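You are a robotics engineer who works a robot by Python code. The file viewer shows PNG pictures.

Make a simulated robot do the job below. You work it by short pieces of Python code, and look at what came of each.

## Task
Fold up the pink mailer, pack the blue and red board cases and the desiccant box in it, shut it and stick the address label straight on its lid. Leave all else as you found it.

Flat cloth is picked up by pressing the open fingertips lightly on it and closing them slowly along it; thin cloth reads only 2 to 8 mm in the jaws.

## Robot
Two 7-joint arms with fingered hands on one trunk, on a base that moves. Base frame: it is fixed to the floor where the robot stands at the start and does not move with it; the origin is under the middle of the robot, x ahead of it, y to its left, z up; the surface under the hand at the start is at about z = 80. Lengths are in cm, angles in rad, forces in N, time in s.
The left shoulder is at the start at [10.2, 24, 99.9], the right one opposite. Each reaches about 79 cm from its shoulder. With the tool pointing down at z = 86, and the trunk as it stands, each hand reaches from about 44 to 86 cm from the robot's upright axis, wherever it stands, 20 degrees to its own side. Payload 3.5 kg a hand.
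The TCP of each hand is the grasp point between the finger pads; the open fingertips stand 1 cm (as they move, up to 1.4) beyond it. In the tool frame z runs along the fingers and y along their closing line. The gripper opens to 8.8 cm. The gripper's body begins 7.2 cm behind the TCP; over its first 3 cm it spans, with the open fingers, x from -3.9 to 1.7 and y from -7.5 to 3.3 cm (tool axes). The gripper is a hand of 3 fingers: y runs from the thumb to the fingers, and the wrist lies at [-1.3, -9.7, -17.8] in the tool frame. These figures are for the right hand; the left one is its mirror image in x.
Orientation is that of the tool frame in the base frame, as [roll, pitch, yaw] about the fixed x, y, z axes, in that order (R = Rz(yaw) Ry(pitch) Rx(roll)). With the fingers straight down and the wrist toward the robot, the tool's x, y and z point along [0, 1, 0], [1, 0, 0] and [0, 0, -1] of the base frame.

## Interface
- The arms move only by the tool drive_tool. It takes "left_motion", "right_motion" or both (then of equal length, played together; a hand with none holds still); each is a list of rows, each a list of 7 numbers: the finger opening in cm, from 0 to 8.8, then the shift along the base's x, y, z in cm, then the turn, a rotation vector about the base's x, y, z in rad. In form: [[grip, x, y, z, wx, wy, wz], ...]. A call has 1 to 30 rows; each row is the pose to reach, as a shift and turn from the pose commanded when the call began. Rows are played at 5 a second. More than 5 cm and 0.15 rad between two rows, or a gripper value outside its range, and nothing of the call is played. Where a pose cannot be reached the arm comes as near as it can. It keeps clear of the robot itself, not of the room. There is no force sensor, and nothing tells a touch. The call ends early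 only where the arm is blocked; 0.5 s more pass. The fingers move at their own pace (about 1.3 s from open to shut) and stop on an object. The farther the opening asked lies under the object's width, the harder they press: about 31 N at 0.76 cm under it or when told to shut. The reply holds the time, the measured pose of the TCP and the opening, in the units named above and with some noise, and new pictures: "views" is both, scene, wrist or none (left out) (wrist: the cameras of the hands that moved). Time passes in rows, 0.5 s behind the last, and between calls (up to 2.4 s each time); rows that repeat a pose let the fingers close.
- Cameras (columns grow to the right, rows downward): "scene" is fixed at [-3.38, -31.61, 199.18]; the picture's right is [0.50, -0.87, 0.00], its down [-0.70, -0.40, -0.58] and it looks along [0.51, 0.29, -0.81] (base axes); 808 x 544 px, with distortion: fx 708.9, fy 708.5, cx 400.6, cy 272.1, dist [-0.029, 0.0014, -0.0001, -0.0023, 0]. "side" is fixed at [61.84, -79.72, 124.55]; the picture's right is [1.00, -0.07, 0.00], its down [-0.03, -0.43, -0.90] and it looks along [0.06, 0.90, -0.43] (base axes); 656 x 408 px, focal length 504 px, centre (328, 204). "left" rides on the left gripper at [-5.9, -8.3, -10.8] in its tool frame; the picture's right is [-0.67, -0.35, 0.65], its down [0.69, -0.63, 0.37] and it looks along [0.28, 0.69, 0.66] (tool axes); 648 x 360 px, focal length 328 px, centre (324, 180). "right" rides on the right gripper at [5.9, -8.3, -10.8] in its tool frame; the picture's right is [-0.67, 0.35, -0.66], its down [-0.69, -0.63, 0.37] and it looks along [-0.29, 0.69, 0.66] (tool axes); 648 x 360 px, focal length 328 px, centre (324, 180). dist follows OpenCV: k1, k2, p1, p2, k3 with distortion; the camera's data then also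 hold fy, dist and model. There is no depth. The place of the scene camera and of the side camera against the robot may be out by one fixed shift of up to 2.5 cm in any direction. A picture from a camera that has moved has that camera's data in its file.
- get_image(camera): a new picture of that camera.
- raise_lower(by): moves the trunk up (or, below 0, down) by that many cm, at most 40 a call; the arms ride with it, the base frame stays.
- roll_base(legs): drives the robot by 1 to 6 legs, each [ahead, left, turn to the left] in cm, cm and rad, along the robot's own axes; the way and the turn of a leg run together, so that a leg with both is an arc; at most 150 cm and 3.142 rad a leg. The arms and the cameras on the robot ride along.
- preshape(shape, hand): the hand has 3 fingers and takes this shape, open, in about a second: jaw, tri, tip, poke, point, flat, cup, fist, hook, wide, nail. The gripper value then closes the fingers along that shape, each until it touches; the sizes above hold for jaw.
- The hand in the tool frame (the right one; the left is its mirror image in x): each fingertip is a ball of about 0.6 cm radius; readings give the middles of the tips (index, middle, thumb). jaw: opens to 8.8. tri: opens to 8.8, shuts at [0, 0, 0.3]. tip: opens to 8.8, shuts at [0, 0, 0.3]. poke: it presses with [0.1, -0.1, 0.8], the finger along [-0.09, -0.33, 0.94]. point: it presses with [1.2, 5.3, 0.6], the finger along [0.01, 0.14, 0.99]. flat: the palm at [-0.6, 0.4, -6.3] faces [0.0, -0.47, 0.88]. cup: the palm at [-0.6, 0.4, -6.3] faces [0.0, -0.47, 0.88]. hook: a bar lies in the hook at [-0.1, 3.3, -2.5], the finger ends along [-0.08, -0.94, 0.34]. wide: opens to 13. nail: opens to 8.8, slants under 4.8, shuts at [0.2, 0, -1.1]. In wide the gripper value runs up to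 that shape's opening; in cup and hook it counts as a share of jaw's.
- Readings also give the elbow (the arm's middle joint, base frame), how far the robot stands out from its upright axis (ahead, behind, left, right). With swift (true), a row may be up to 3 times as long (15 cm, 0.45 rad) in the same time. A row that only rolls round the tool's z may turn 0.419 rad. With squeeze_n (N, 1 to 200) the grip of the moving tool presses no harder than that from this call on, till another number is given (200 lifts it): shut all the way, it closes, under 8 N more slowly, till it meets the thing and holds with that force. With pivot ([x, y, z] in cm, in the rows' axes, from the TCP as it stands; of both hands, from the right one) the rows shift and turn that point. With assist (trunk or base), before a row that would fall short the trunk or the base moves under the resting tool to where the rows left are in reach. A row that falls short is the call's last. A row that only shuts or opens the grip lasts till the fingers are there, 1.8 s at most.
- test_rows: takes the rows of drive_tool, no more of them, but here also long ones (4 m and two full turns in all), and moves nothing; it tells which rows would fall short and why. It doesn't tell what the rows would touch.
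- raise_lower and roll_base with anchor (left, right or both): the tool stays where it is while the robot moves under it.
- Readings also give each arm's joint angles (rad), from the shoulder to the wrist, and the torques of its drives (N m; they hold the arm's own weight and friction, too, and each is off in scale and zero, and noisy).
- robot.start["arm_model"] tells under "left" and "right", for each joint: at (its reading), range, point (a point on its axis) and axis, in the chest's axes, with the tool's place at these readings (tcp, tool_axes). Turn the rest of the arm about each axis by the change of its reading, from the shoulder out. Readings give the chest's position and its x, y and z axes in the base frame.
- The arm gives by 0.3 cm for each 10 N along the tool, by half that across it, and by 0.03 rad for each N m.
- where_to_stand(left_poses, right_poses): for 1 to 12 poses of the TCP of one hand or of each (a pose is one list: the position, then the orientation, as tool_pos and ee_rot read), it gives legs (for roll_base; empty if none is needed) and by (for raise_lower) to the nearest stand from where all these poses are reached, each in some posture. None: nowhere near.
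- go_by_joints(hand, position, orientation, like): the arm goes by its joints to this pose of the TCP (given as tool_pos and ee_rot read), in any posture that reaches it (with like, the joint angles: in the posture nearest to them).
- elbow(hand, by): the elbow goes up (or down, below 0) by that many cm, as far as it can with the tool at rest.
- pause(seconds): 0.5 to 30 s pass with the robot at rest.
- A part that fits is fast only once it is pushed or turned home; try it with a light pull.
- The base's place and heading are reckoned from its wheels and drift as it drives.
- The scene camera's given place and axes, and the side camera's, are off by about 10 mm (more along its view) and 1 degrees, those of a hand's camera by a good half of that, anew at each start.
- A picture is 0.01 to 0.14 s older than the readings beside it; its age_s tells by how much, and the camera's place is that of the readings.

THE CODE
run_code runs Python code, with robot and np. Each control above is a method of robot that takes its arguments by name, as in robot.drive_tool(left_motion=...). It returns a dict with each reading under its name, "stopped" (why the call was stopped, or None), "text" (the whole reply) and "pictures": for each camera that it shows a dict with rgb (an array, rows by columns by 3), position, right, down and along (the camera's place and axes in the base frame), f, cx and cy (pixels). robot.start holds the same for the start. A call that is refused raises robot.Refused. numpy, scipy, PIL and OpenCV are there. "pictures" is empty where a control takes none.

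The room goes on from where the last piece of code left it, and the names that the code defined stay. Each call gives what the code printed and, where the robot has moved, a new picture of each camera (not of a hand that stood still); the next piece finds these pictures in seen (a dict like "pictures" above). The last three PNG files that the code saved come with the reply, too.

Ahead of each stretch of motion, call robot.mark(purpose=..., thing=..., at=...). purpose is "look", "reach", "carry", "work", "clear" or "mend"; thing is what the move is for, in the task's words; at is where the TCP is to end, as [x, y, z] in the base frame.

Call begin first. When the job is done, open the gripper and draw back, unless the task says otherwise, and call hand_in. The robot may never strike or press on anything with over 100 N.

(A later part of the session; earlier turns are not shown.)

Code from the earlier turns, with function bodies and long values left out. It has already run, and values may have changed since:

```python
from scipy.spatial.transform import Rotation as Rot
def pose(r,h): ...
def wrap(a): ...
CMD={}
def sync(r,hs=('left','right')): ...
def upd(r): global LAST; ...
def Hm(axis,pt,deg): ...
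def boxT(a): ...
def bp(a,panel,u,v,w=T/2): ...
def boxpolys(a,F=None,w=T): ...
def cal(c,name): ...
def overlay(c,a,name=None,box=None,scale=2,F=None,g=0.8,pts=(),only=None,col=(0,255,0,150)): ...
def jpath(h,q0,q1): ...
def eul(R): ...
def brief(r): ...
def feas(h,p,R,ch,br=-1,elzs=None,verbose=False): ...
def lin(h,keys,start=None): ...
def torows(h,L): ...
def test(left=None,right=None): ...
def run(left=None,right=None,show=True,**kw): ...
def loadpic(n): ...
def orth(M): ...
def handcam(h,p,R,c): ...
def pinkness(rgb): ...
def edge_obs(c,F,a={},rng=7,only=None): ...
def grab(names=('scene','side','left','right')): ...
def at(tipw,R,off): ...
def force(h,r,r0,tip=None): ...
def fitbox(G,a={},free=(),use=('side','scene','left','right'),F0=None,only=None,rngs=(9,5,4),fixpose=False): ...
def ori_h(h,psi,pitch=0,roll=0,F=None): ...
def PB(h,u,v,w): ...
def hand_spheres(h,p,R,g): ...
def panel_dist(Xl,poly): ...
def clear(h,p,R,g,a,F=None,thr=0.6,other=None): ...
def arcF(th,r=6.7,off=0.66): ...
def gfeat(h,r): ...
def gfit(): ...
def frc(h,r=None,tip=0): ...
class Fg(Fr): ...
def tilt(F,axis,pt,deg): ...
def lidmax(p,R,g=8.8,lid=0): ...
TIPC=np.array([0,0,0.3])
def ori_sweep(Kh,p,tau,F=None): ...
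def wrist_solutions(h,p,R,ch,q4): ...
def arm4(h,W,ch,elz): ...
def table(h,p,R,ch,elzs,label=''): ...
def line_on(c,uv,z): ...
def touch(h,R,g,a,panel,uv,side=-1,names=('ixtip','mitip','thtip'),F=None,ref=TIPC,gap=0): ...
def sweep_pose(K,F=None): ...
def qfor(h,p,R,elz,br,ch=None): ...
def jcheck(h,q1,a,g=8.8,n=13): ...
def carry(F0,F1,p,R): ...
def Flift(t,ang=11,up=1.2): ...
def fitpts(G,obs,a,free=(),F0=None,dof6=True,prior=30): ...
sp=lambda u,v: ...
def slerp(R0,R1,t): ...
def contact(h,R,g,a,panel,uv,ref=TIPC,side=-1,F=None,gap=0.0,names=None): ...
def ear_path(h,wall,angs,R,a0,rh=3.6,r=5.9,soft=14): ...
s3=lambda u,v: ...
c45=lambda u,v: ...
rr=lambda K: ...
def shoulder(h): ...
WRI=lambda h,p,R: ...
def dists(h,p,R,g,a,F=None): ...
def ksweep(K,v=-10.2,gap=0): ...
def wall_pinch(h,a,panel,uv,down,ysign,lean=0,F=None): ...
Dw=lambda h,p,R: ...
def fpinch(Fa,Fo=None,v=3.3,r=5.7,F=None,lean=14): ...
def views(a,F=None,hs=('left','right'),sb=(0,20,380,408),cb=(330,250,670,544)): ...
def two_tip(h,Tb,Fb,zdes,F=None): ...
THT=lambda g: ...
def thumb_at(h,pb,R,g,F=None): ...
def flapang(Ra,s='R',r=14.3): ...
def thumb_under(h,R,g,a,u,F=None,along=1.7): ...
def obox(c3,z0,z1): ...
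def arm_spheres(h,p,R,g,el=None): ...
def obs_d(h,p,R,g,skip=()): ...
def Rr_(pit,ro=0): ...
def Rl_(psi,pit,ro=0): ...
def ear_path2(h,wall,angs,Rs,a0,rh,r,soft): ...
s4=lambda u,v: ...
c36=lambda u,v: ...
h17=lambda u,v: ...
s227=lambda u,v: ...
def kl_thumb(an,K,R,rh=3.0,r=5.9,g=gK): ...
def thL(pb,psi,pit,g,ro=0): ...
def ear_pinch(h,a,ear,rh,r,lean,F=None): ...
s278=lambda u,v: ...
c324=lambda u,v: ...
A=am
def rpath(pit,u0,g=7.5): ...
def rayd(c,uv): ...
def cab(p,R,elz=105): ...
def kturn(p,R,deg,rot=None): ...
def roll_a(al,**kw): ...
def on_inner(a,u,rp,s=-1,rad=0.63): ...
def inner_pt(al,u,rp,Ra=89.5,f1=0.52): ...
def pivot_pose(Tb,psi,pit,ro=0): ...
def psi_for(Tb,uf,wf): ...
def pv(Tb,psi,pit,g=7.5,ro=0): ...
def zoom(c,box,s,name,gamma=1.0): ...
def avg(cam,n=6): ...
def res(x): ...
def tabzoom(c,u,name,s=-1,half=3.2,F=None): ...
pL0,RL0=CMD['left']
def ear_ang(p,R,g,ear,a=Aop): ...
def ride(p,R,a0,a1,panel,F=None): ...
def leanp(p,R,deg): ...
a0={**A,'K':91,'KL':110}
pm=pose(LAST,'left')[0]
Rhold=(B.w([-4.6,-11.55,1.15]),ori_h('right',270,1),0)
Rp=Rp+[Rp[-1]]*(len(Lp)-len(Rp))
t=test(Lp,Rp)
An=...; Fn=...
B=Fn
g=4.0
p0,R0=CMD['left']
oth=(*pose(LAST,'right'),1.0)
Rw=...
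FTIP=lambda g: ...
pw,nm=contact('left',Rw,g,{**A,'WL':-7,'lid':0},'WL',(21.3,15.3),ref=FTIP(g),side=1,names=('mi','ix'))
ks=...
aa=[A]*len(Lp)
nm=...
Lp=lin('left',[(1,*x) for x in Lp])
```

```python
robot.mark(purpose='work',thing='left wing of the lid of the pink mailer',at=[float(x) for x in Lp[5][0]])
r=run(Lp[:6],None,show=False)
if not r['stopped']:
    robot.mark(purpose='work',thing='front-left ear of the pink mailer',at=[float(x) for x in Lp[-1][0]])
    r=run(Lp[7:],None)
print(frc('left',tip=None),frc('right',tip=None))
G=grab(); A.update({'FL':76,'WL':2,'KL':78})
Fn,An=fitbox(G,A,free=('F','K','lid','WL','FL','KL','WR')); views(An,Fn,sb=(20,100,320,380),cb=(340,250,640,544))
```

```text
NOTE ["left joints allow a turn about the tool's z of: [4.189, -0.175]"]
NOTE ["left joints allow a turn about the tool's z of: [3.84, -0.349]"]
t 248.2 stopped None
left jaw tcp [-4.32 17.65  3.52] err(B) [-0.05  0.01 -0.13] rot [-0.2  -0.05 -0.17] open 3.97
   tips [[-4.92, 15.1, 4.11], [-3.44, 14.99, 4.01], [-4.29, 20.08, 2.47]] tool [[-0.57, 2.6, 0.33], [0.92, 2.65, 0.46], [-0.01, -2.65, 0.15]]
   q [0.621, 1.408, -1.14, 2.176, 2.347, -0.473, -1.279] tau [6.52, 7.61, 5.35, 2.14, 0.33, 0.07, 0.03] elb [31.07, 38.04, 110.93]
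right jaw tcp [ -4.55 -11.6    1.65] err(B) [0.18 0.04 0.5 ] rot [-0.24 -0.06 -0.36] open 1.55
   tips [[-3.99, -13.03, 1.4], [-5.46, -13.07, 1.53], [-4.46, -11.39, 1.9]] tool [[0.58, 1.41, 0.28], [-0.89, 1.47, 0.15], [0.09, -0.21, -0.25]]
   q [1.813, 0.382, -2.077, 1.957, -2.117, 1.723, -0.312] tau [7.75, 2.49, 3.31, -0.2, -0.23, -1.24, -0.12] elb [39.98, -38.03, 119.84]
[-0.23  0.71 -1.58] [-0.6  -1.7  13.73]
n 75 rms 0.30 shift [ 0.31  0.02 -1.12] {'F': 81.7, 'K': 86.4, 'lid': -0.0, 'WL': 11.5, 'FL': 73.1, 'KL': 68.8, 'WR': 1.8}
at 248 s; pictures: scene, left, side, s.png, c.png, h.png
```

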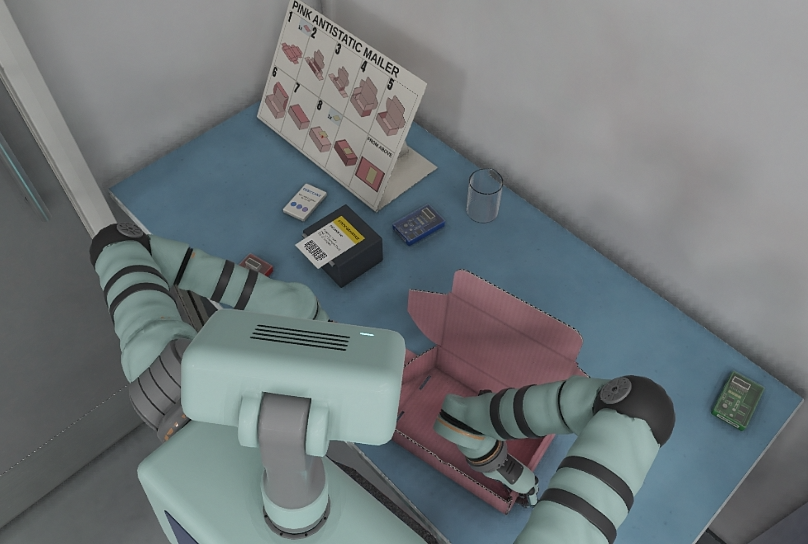

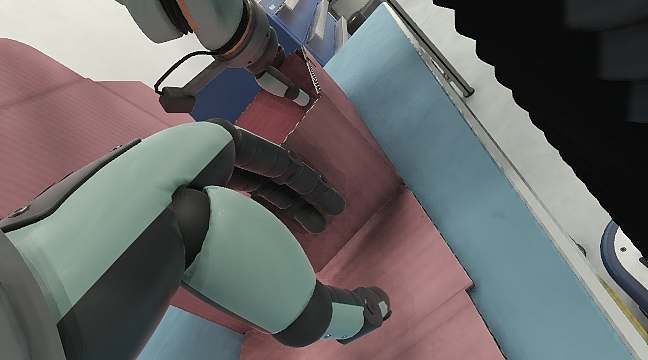

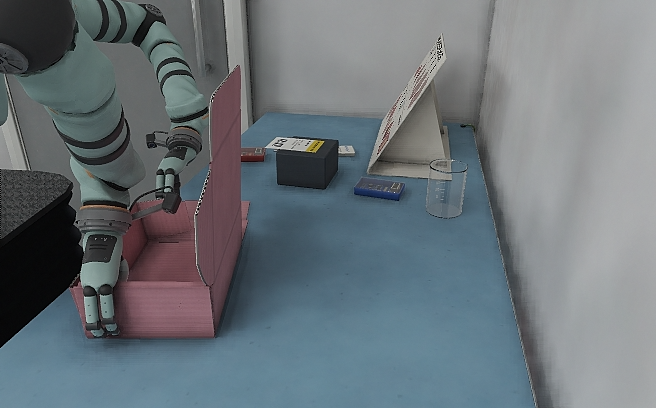

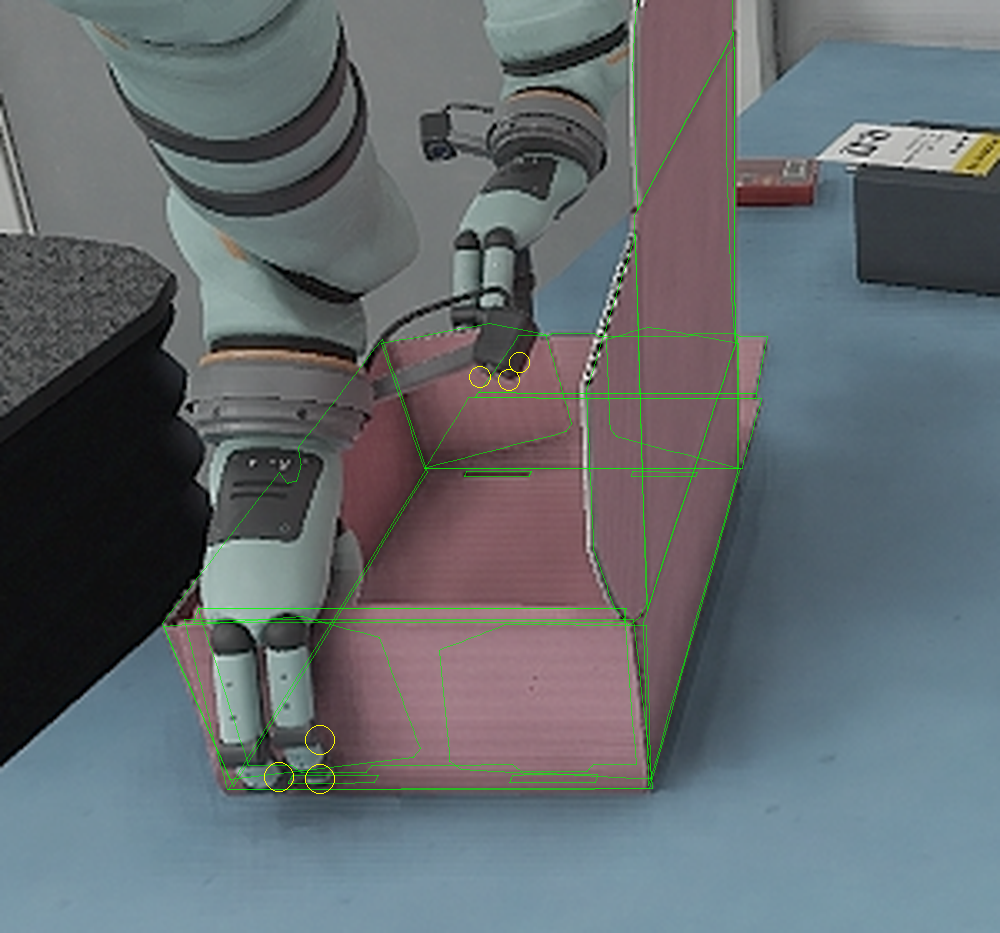

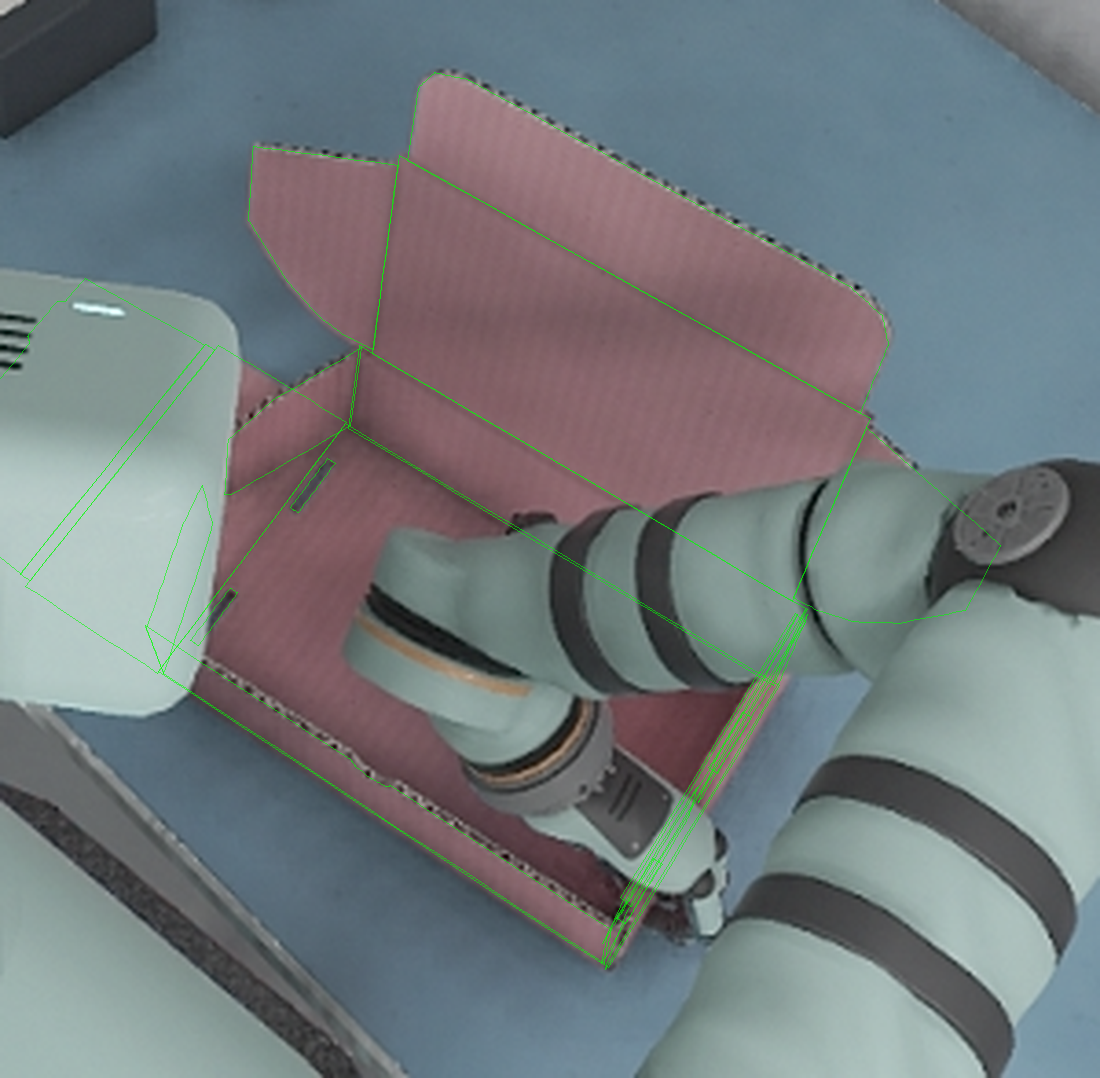

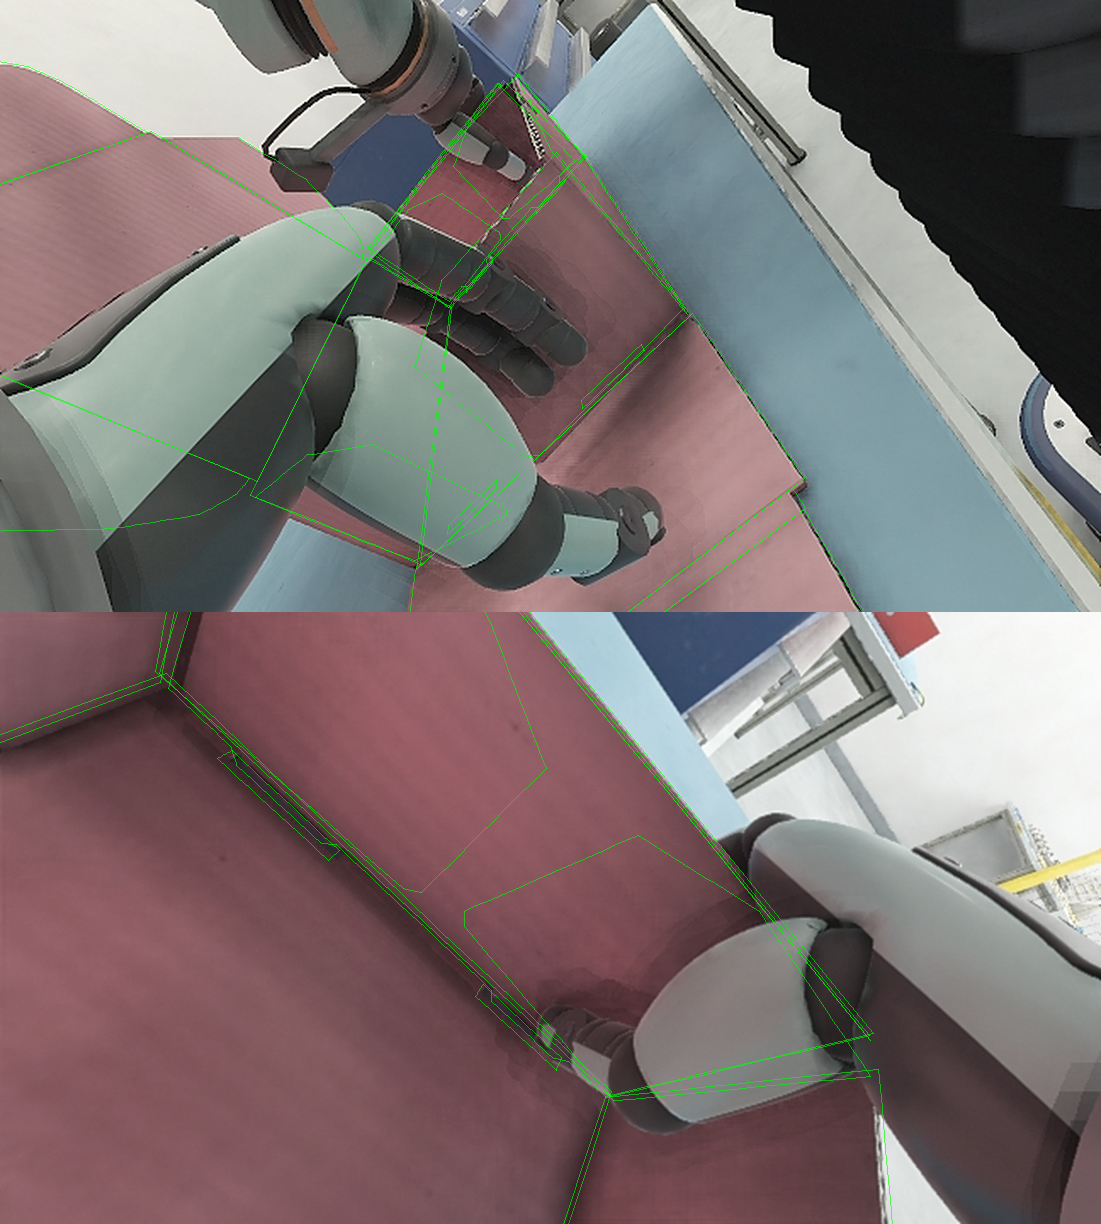

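```python
B=Fn; A.update({k:An[k] for k in('F','K','lid','WL','FL','KL','WR')}); A['F']=83; A['K']=85.7
g=4.0; oth=(*pose(LAST,'right'),1.0)
def earpush(ear,e,psi):
    a={**A,ear:e}; R=Rl_(psi,20); sg=1 if ear=='KL' else -1
    p,nm=contact('left',R,g,a,ear,(sg*11.8,12.05+5.4),ref=FTIP(g),side=-1); return (p,R,g),a
Lp=[];aa=[]
for e in (85,102,118,131,140,143,143,143,132,117,102,88,74):
    ps,a=earpush('FL',e,np.interp(e,[70,140],[90,102])); Lp.append(ps); aa.append(a)
A2={**A,'FL':79}
Lp.append((B.w([-0.6,19.3,3.8]),Rl_(83,20),g)); aa.append(A2)
for e in (60,72,86,102,118,131,140,143,143,143,132,117,102,88,72):
    ps,a=earpush('KL',e,np.interp(e,[60,140],[76,62])); Lp.append(ps); aa.append({**a,'FL':79,'KL':max(e,69)})
for (p,R,g_),a in zip(Lp,aa): print(round(a['FL']),round(a['KL']),B.l(p).round(1),Dw('left',p,R),clear('left',p,R,g,a,thr=1.2,other=oth))
Lp=lin('left',[(1,*x) for x in Lp]); print(len(Lp)); test(Lp,None)
```

```text
85 69 [-3.3 16.   3.8] 35.0 ['FL:mi1 -0.02']
102 69 [-3.  14.3  3.9] 35.7 ['FL:ix2 -0.01']
118 69 [-3.2 12.8  3.8] 36.1 ['FL:ix2 -0.02']
131 69 [-3.6 11.8  3.8] 36.3 ['FL:ixtip -0.01']
140 69 [-3.9 11.1  3.7] 36.3 ['FL:ixtip -0.00']
143 69 [-4.1 10.9  3.7] 36.2 ['FL:ixtip -0.01']
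143 69 [-4.1 10.9  3.7] 36.2 ['FL:ixtip -0.01']
143 69 [-4.1 10.9  3.7] 36.2 ['FL:ixtip -0.01']
132 69 [-3.6 11.7  3.8] 36.3 ['FL:ixtip -0.02']
117 69 [-3.2 12.9  3.8] 36.1 ['FL:ix2 -0.01']
102 69 [-3.  14.3  3.9] 35.7 ['FL:ix2 -0.01']
88 69 [-3.2 15.7  3.8] 35.1 ['FL:mi1 -0.01']
74 69 [-3.8 17.1  3.8] 34.3 ['FL:mi1 -0.00']
79 69 [-0.6 19.3  3.8] 35.7 []
79 69 [ 3.6 18.4  3.5] 37.6 ['KL:ix2 0.89']
79 72 [ 2.7 17.3  3.6] 36.2 ['KL:ix1 -0.02']
79 86 [ 2.  15.9  3.6] 34.9 ['KL:ix1 -0.01']
79 102 [ 1.8 14.1  3.6] 33.9 ['KL:ix1 -0.00']
79 118 [ 2.  12.4  3.6] 33.4 ['KL:mi2 -0.01']
79 131 [ 2.4 11.3  3.6] 33.3 ['FL:th1 1.19', 'KL:mi2 -0.01']
79 140 [ 2.8 10.7  3.5] 33.4 ['KL:mi2 -0.00']
79 143 [ 3.  10.5  3.5] 33.5 ['KL:mi2 -0.01']
79 143 [ 3.  10.5  3.5] 33.5 ['KL:mi2 -0.01']
79 143 [ 3.  10.5  3.5] 33.5 ['KL:mi2 -0.01']
79 132 [ 2.4 11.3  3.6] 33.3 ['KL:mi2 -0.02']
79 117 [ 2.  12.5  3.6] 33.4 ['KL:mi2 -0.01']
79 102 [ 1.8 14.1  3.6] 33.9 ['KL:ix1 -0.00']
79 88 [ 2.  15.6  3.6] 34.7 ['KL:ix1 -0.01']
79 72 [ 2.7 17.3  3.6] 36.2 ['KL:ix1 -0.02']
29
every row is in reach
left fingertips at the last pose, as now bent (base frame): [[48.1, -2.5, 84.1], [49.5, -2.2, 84.1], [47.6, 2.5, 82.4]]
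at 248 s; pictures: scene, side
```

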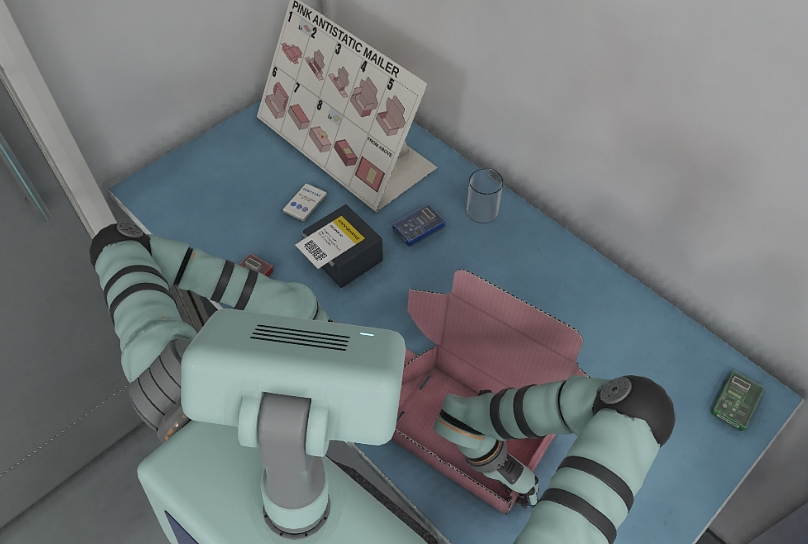

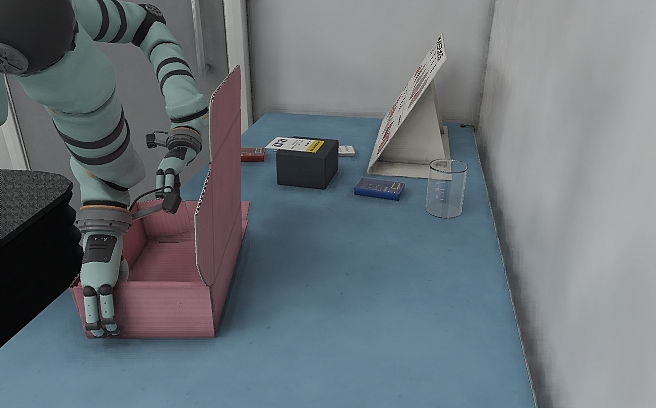

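```python
i=[k for k,x in enumerate(Lp) if abs(B.l(x[0])[1]-19.3)<0.05][0]
Lp[i]=(B.w([-1.0,20.0,3.8]),Lp[i][1],g); Lp[i+1]=(B.w([2.9,19.3,3.6]),Lp[i+1][1],g)
Lp=lin('left',[(1,*x) for x in Lp]); print(len(Lp))
Rp=[(CMD['right'][0]-[0,0,0.4],CMD['right'][1],0)]
robot.mark(purpose='work',thing='left ears of the pink mailer',at=[float(x) for x in Lp[-1][0]])
r=run(Lp,Rp)
print(frc('left',tip=None),frc('right',tip=None))
G=grab(); A.update({'FL':78,'KL':77})
Fn,An=fitbox(G,A,free=('F','K','lid','WL','FL','KL','WR')); views(An,Fn,sb=(20,100,320,380),cb=(340,250,640,544))
```

```text
29
NOTE ["left joints allow a turn about the tool's z of: [5.061, 0.0]", "right joints allow a turn about the tool's z of: [3.84, -1.222]"]
t 254.5 stopped None
left jaw tcp [ 2.81 17.34  3.39] err(B) [ 0.1   0.05 -0.17] rot [-0.23  0.29  0.01] open 3.99
   tips [[2.97, 14.73, 3.98], [4.42, 15.13, 4.07], [2.12, 19.68, 2.34]] tool [[-0.57, 2.6, 0.33], [0.93, 2.65, 0.24], [-0.01, -2.65, 0.15]]
   q [0.707, 1.347, -1.157, 2.058, 2.152, -0.293, -0.995] tau [6.9, 7.11, 5.84, 1.98, 0.27, 0.32, 0.02] elb [32.82, 36.74, 110.26]
right jaw tcp [ -4.72 -11.59   1.59] err(B) [0.09 0.19 0.84] rot [-0.24 -0.12 -0.36] open 1.56
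   tips [[-4.12, -12.93, 1.36], [-5.5, -12.87, 1.43], [-4.64, -11.37, 1.84]] tool [[0.59, 1.34, 0.26], [-0.79, 1.27, 0.19], [0.09, -0.21, -0.25]]
   q [1.81, 0.38, -2.079, 1.953, -2.121, 1.719, -0.311] tau [5.42, 0.89, 2.66, -0.7, -0.38, -1.96, -0.23] elb [39.98, -38.03, 119.84]
[-1.52  2.53  0.18] [-0.58 -2.38 21.73]
n 74 rms 0.57 shift [-0.06  0.04 -0.08] {'F': 80.1, 'K': 83.6, 'lid': 3.5, 'WL': 13.2, 'FL': 75.8, 'KL': 79.5, 'WR': 3.4}
at 254 s; pictures: scene, left, side, s.png, c.png, h.png
```

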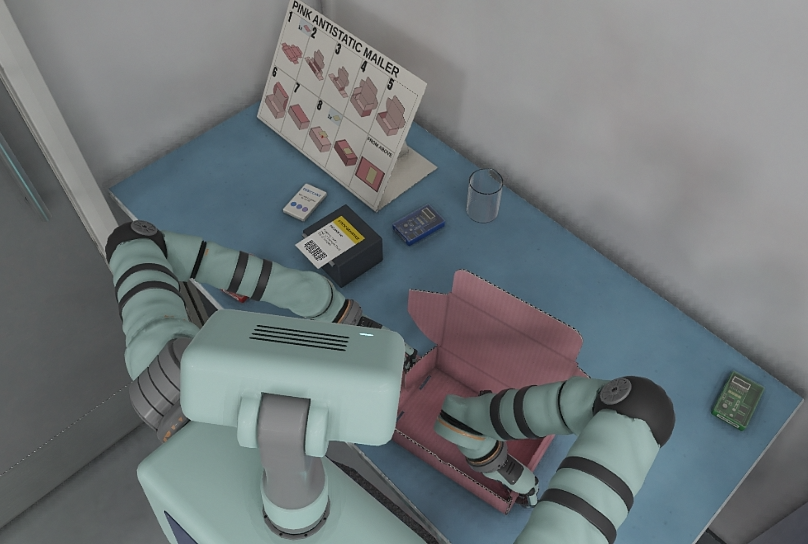

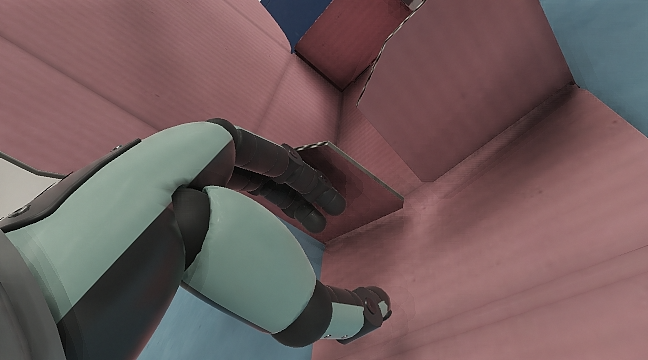

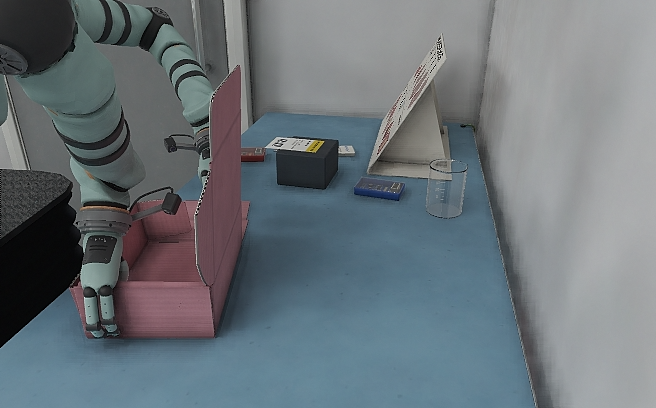

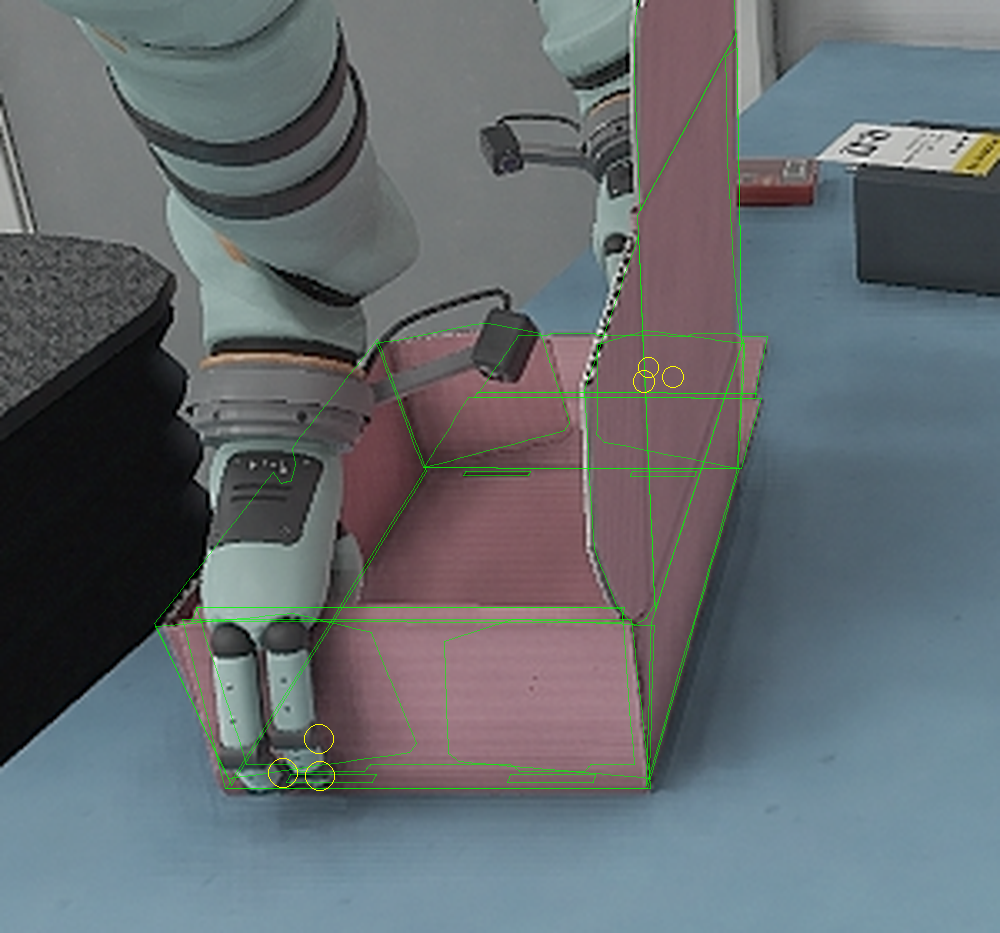

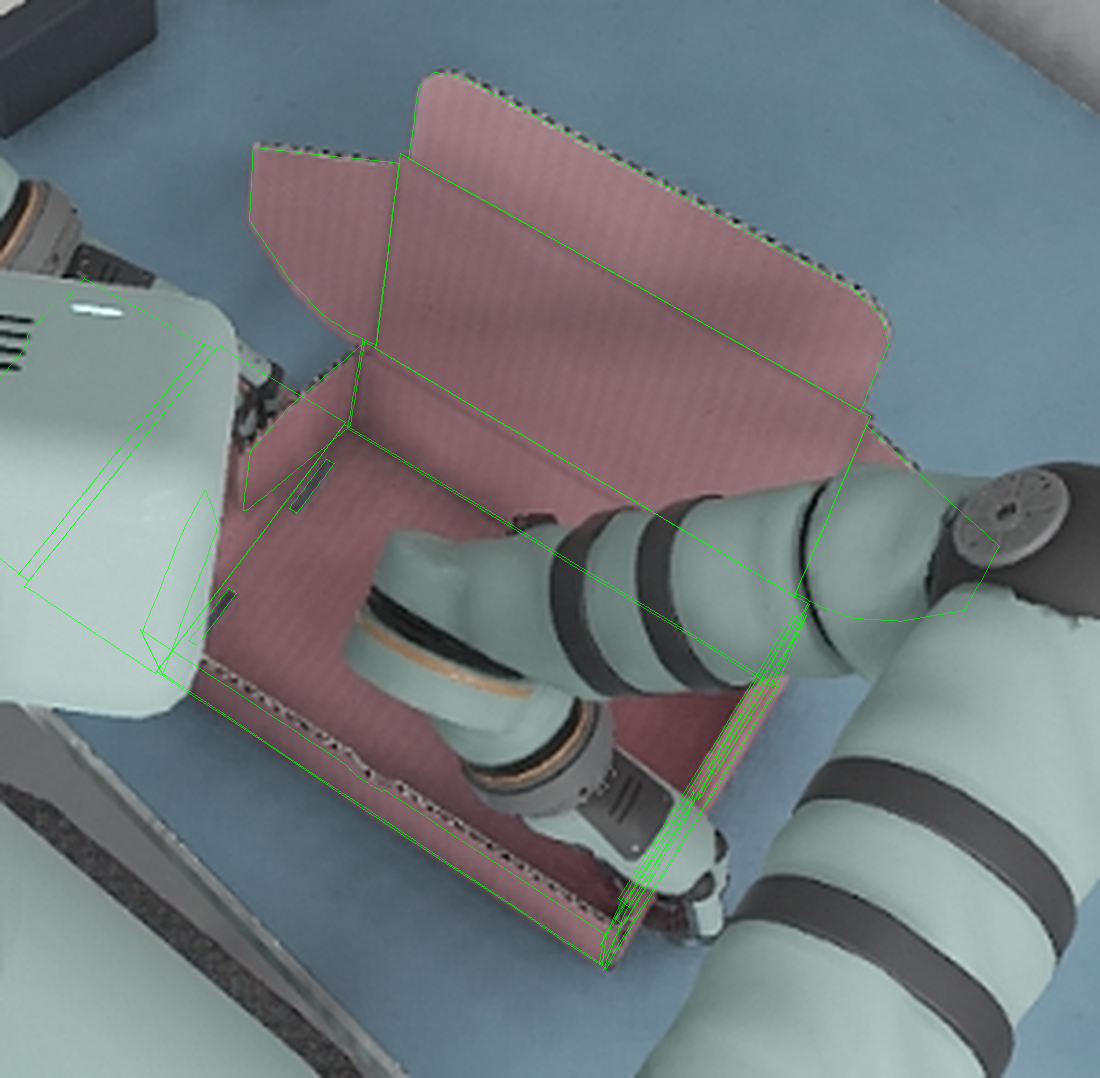

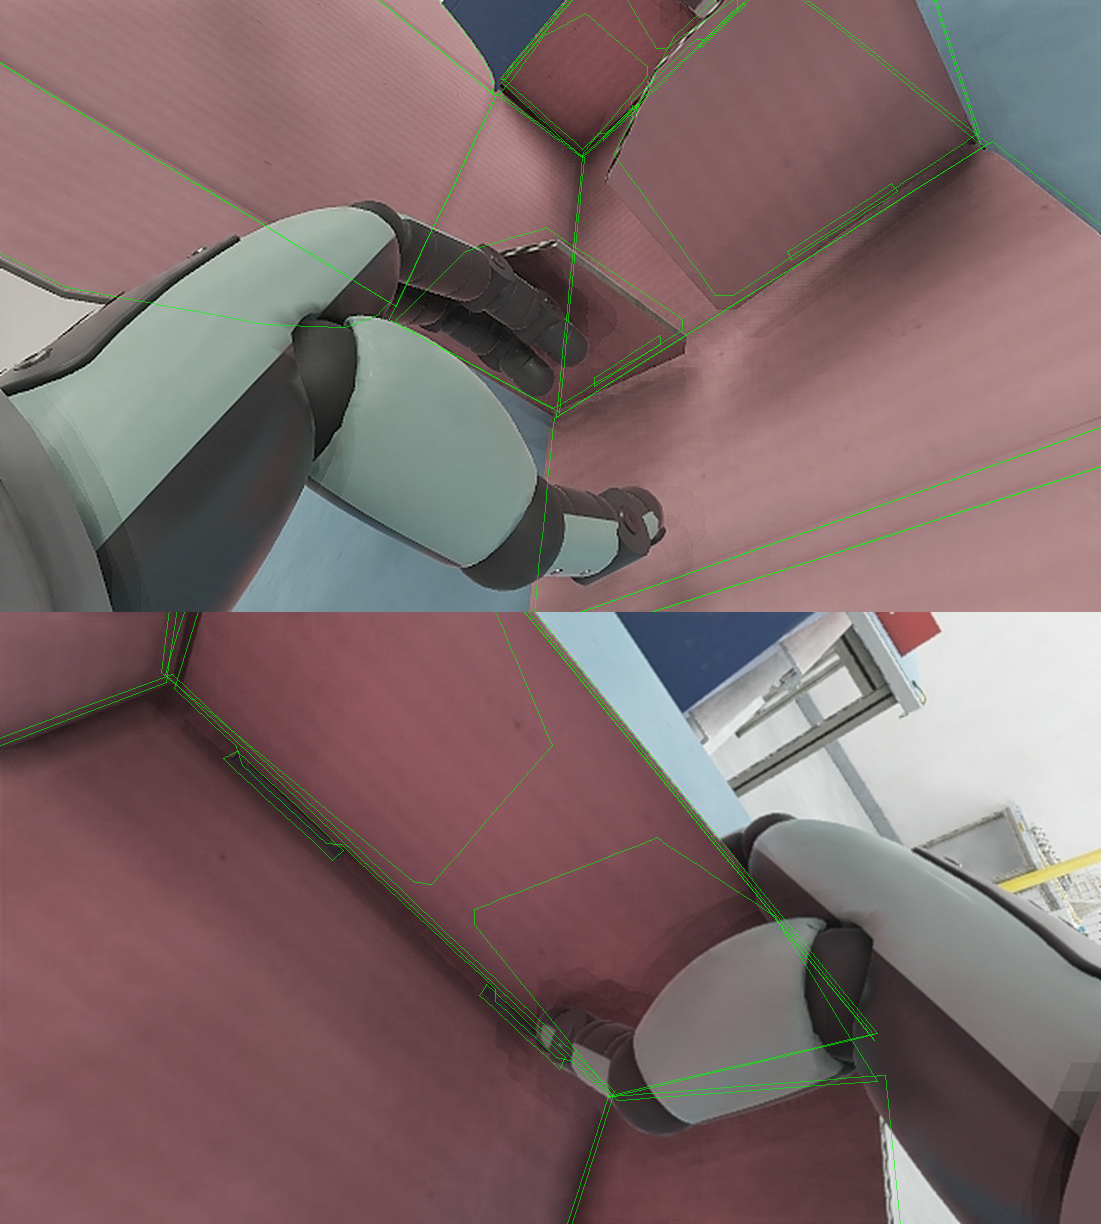

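```python
obs=[('left','KL',(13.9,19.7),(555/1.7,241/1.7)),('left','KL',(8.7,19.7),(686/1.7,338/1.7)),('left','KL',(8.33,19.3),(684/1.7,350/1.7)),
('left','FL',(-13.9,19.7),(606/1.7,180/1.7)),('left','FL',(-8.7,19.7),(717/1.7,306/1.7)),('left','FL',(-8.33,19.3),(735/1.7,307/1.7)),
('side','F',(-15.7,-12.05),(20+167*0.3,100+624*0.3)),('side','F',(-15.7,12.05),(20+385*0.3,100+343*0.3))]
_,An2=fitpts(G,obs,{**An,'F':83,'K':85.5},free=('F','K','FL','KL'),dof6=None)
A.update({k:An2[k] for k in('F','FL','KL')}); A['K']=85.5; A['lid']=1; A['WL']=11
def cang(W_,e): 
    h=0.28+7.3*np.sin(np.radians(e))*np.cos(np.radians(W_)); o=7.3*np.cos(np.radians(e))-0.1; return np.degrees(np.arctan2(h,o)-np.arcsin(0.15/np.hypot(h,o)))
print(cang(A['F'],A['FL']),cang(85.5,A['KL']),cang(83,A['KL']))
for Ra in(60,70,80,90):
    a={**A,**flapang(Ra,'L')}; E=bp(a,'L2',7.5,27); Wp=[bp(a,'WL',u,18.05) for u in(22.7,28.35)]; print(Ra,E.round(1),np.round(Wp,1).tolist())
```

```text
pose [ 0. -0. -0.  0. -0. -0.] {'F': 83.2, 'K': 85.7, 'FL': 75.7, 'KL': 75.1} res [0.4 0.3 0.5 1.3 0.7 0.7 0.4 1.6]
29.004738369690102 20.7924743681559 28.659787242478615
60 [ 7.5 17.2 13.7] [[7.8, 17.9, 14.8], [8.1, 17.9, 20.4]]
70 [ 7.5 14.5 14.3] [[7.8, 17.9, 14.8], [8.1, 17.9, 20.4]]
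80 [ 7.5 11.9 14.4] [[7.8, 17.9, 14.8], [8.1, 17.9, 20.4]]
90 [ 7.5  9.2 14. ] [[7.8, 17.9, 14.8], [8.1, 17.9, 20.4]]
at 254 s; pictures: none, as the robot has not moved
```

```python
g=8.8; R30=Rl_(90,30)
Lp=lin('left',[(1,B.w([2.2,20,4.4]),Rl_(79,22),5.5),(1,B.w([1.4,24.2,5.3]),Rl_(84,25),7),(1,B.w([0.7,28.5,5.5]),Rl_(88,28),8.2),(1,B.w([0.1,32.5,5.2]),R30,g),(1,B.w([0,35.2,4.6]),R30,g),(7,B.w([0,34.3,4.3]),R30,g)])
pH,RH=CMD['right']; pH=pH+[0,0,0.25]
ths=[0,0,0,0.5,2,4.5,7,9.5,12,13.5,14.5,14.5]; print(len(Lp),len(ths))
Ft=lambda th:tilt(B,(1,0,0),(0,-12.45,0),th)
Rp=[(*carry(B,Ft(th),pH,RH),0) for th in ths]
for l,rr,th in zip(Lp,Rp,ths): print(th,B.l(l[0]).round(1),B.l(Ft(th).w(bp(A,'L2',0,28.2))).round(1),clear('left',*l,A,F=Ft(th),thr=2,other=rr),obs_d('left',*l),Dw('left',*l[:2]))
t=test(Lp,Rp)
if t['text'].startswith('every row'):
    robot.mark(purpose='reach',thing='left side flap of the pink mailer',at=[float(x) for x in Lp[-1][0]])
    r=run(Lp,Rp)
    print(frc('left',tip=None),frc('right',tip=None))
    G=grab(); views(A,Ft(14.5),sb=(20,60,320,380),cb=(300,230,640,544))
```

```text
12 12
0 [ 2.2 20.   4.4] [ 0.  28.2  0.1] [] {} 37.3
0 [ 1.4 24.2  5.3] [ 0.  28.2  0.1] [] {} 39.2
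0 [ 0.7 28.5  5.5] [ 0.  28.2  0.1] [] {} 41.8
0.5 [ 0.1 32.5  5.2] [ 0.  28.2  0.4] ['table:thtip 1.99'] {} 44.3
2 [-0.  35.2  4.6] [-0.  28.2  1.5] ['table:thtip 1.39'] {'red': 'thtip 0.5'} 46.0
4.5 [ 0.  35.1  4.6] [ 0.  28.1  3.3] ['table:thtip 1.34'] {'red': 'thtip 0.6'} 45.9
7 [-0.  34.9  4.5] [-0.  27.9  5. ] ['table:thtip 1.30'] {'red': 'thtip 0.7'} 45.9
9.5 [-0.  34.8  4.5] [ 0.  27.6  6.8] ['table:thtip 1.26'] {'red': 'thtip 0.8'} 45.8
12 [-0.  34.7  4.4] [-0.  27.3  8.5] ['table:thtip 1.21'] {'red': 'thtip 0.9'} 45.7
13.5 [-0.  34.6  4.4] [-0.  27.1  9.6] ['table:thtip 1.17'] {'red': 'thtip 1.1'} 45.7
14.5 [-0.  34.4  4.3] [-0.  26.9 10.3] ['table:thtip 1.13'] {'red': 'th0 1.2'} 45.6
14.5 [-0.  34.3  4.3] [-0.  26.9 10.3] ['table:thtip 1.09'] {'red': 'th0 1.3'} 45.6
every row is in reach
left fingertips at the last pose, as now bent (base frame): [[45.9, 14.9, 85.2], [47.3, 14.8, 85.3], [46.8, 19.5, 82.8]]
right fingertips at the last pose, as now bent (base frame): [[39.2, -29.7, 80.7], [37.8, -29.6, 80.7], [38.7, -28.3, 81.5]]
NOTE ["left joints allow a turn about the tool's z of: [0.524, -1.396]", "right joints allow a turn about the tool's z of: [3.316, -0.873]"]
t 257.0 stopped None
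left jaw tcp [-0.02 34.24  4.02] err(B) [-0.02 -0.06 -0.28] rot [ 0.06 -0.11 -0.11] open 8.21
   tips [[-0.47, 30.08, 5.99], [0.95, 29.74, 6.2], [0.02, 38.44, 1.39]] tool [[-0.44, 4.59, 0.37], [0.98, 4.99, 0.36], [0.03, -4.95, 0.18]]
   q [0.01, 1.091, -0.089, 1.593, 2.758, -1.62, -1.201] tau [4.56, 10.3, 5.82, 2.08, 0.56, 0.15, 0.03] elb [21.01, 38.05, 101.22]
right jaw tcp [ -4.69 -12.01   1.67] err(B) [0.12 0.04 0.53] rot [-0.4  -0.33  0.06] open 1.45
   tips [[-4.09, -13.12, 1.28], [-5.65, -13.21, 1.19], [-4.57, -11.6, 1.83]] tool [[0.58, 1.18, 0.13], [-0.98, 1.27, 0.19], [0.13, -0.43, -0.06]]
   q [1.759, 0.604, -2.03, 2.101, -2.208, 1.527, -0.257] tau [7.31, 1.97, 2.69, -0.25, 0.03, -0.77, -0.09] elb [38.46, -45.05, 120.25]
[-0.21  2.38 -1.95] [-0.22 -1.55 14.04]
at 257 s; pictures: scene, right, left, side, s.png, c.png, h.png
```

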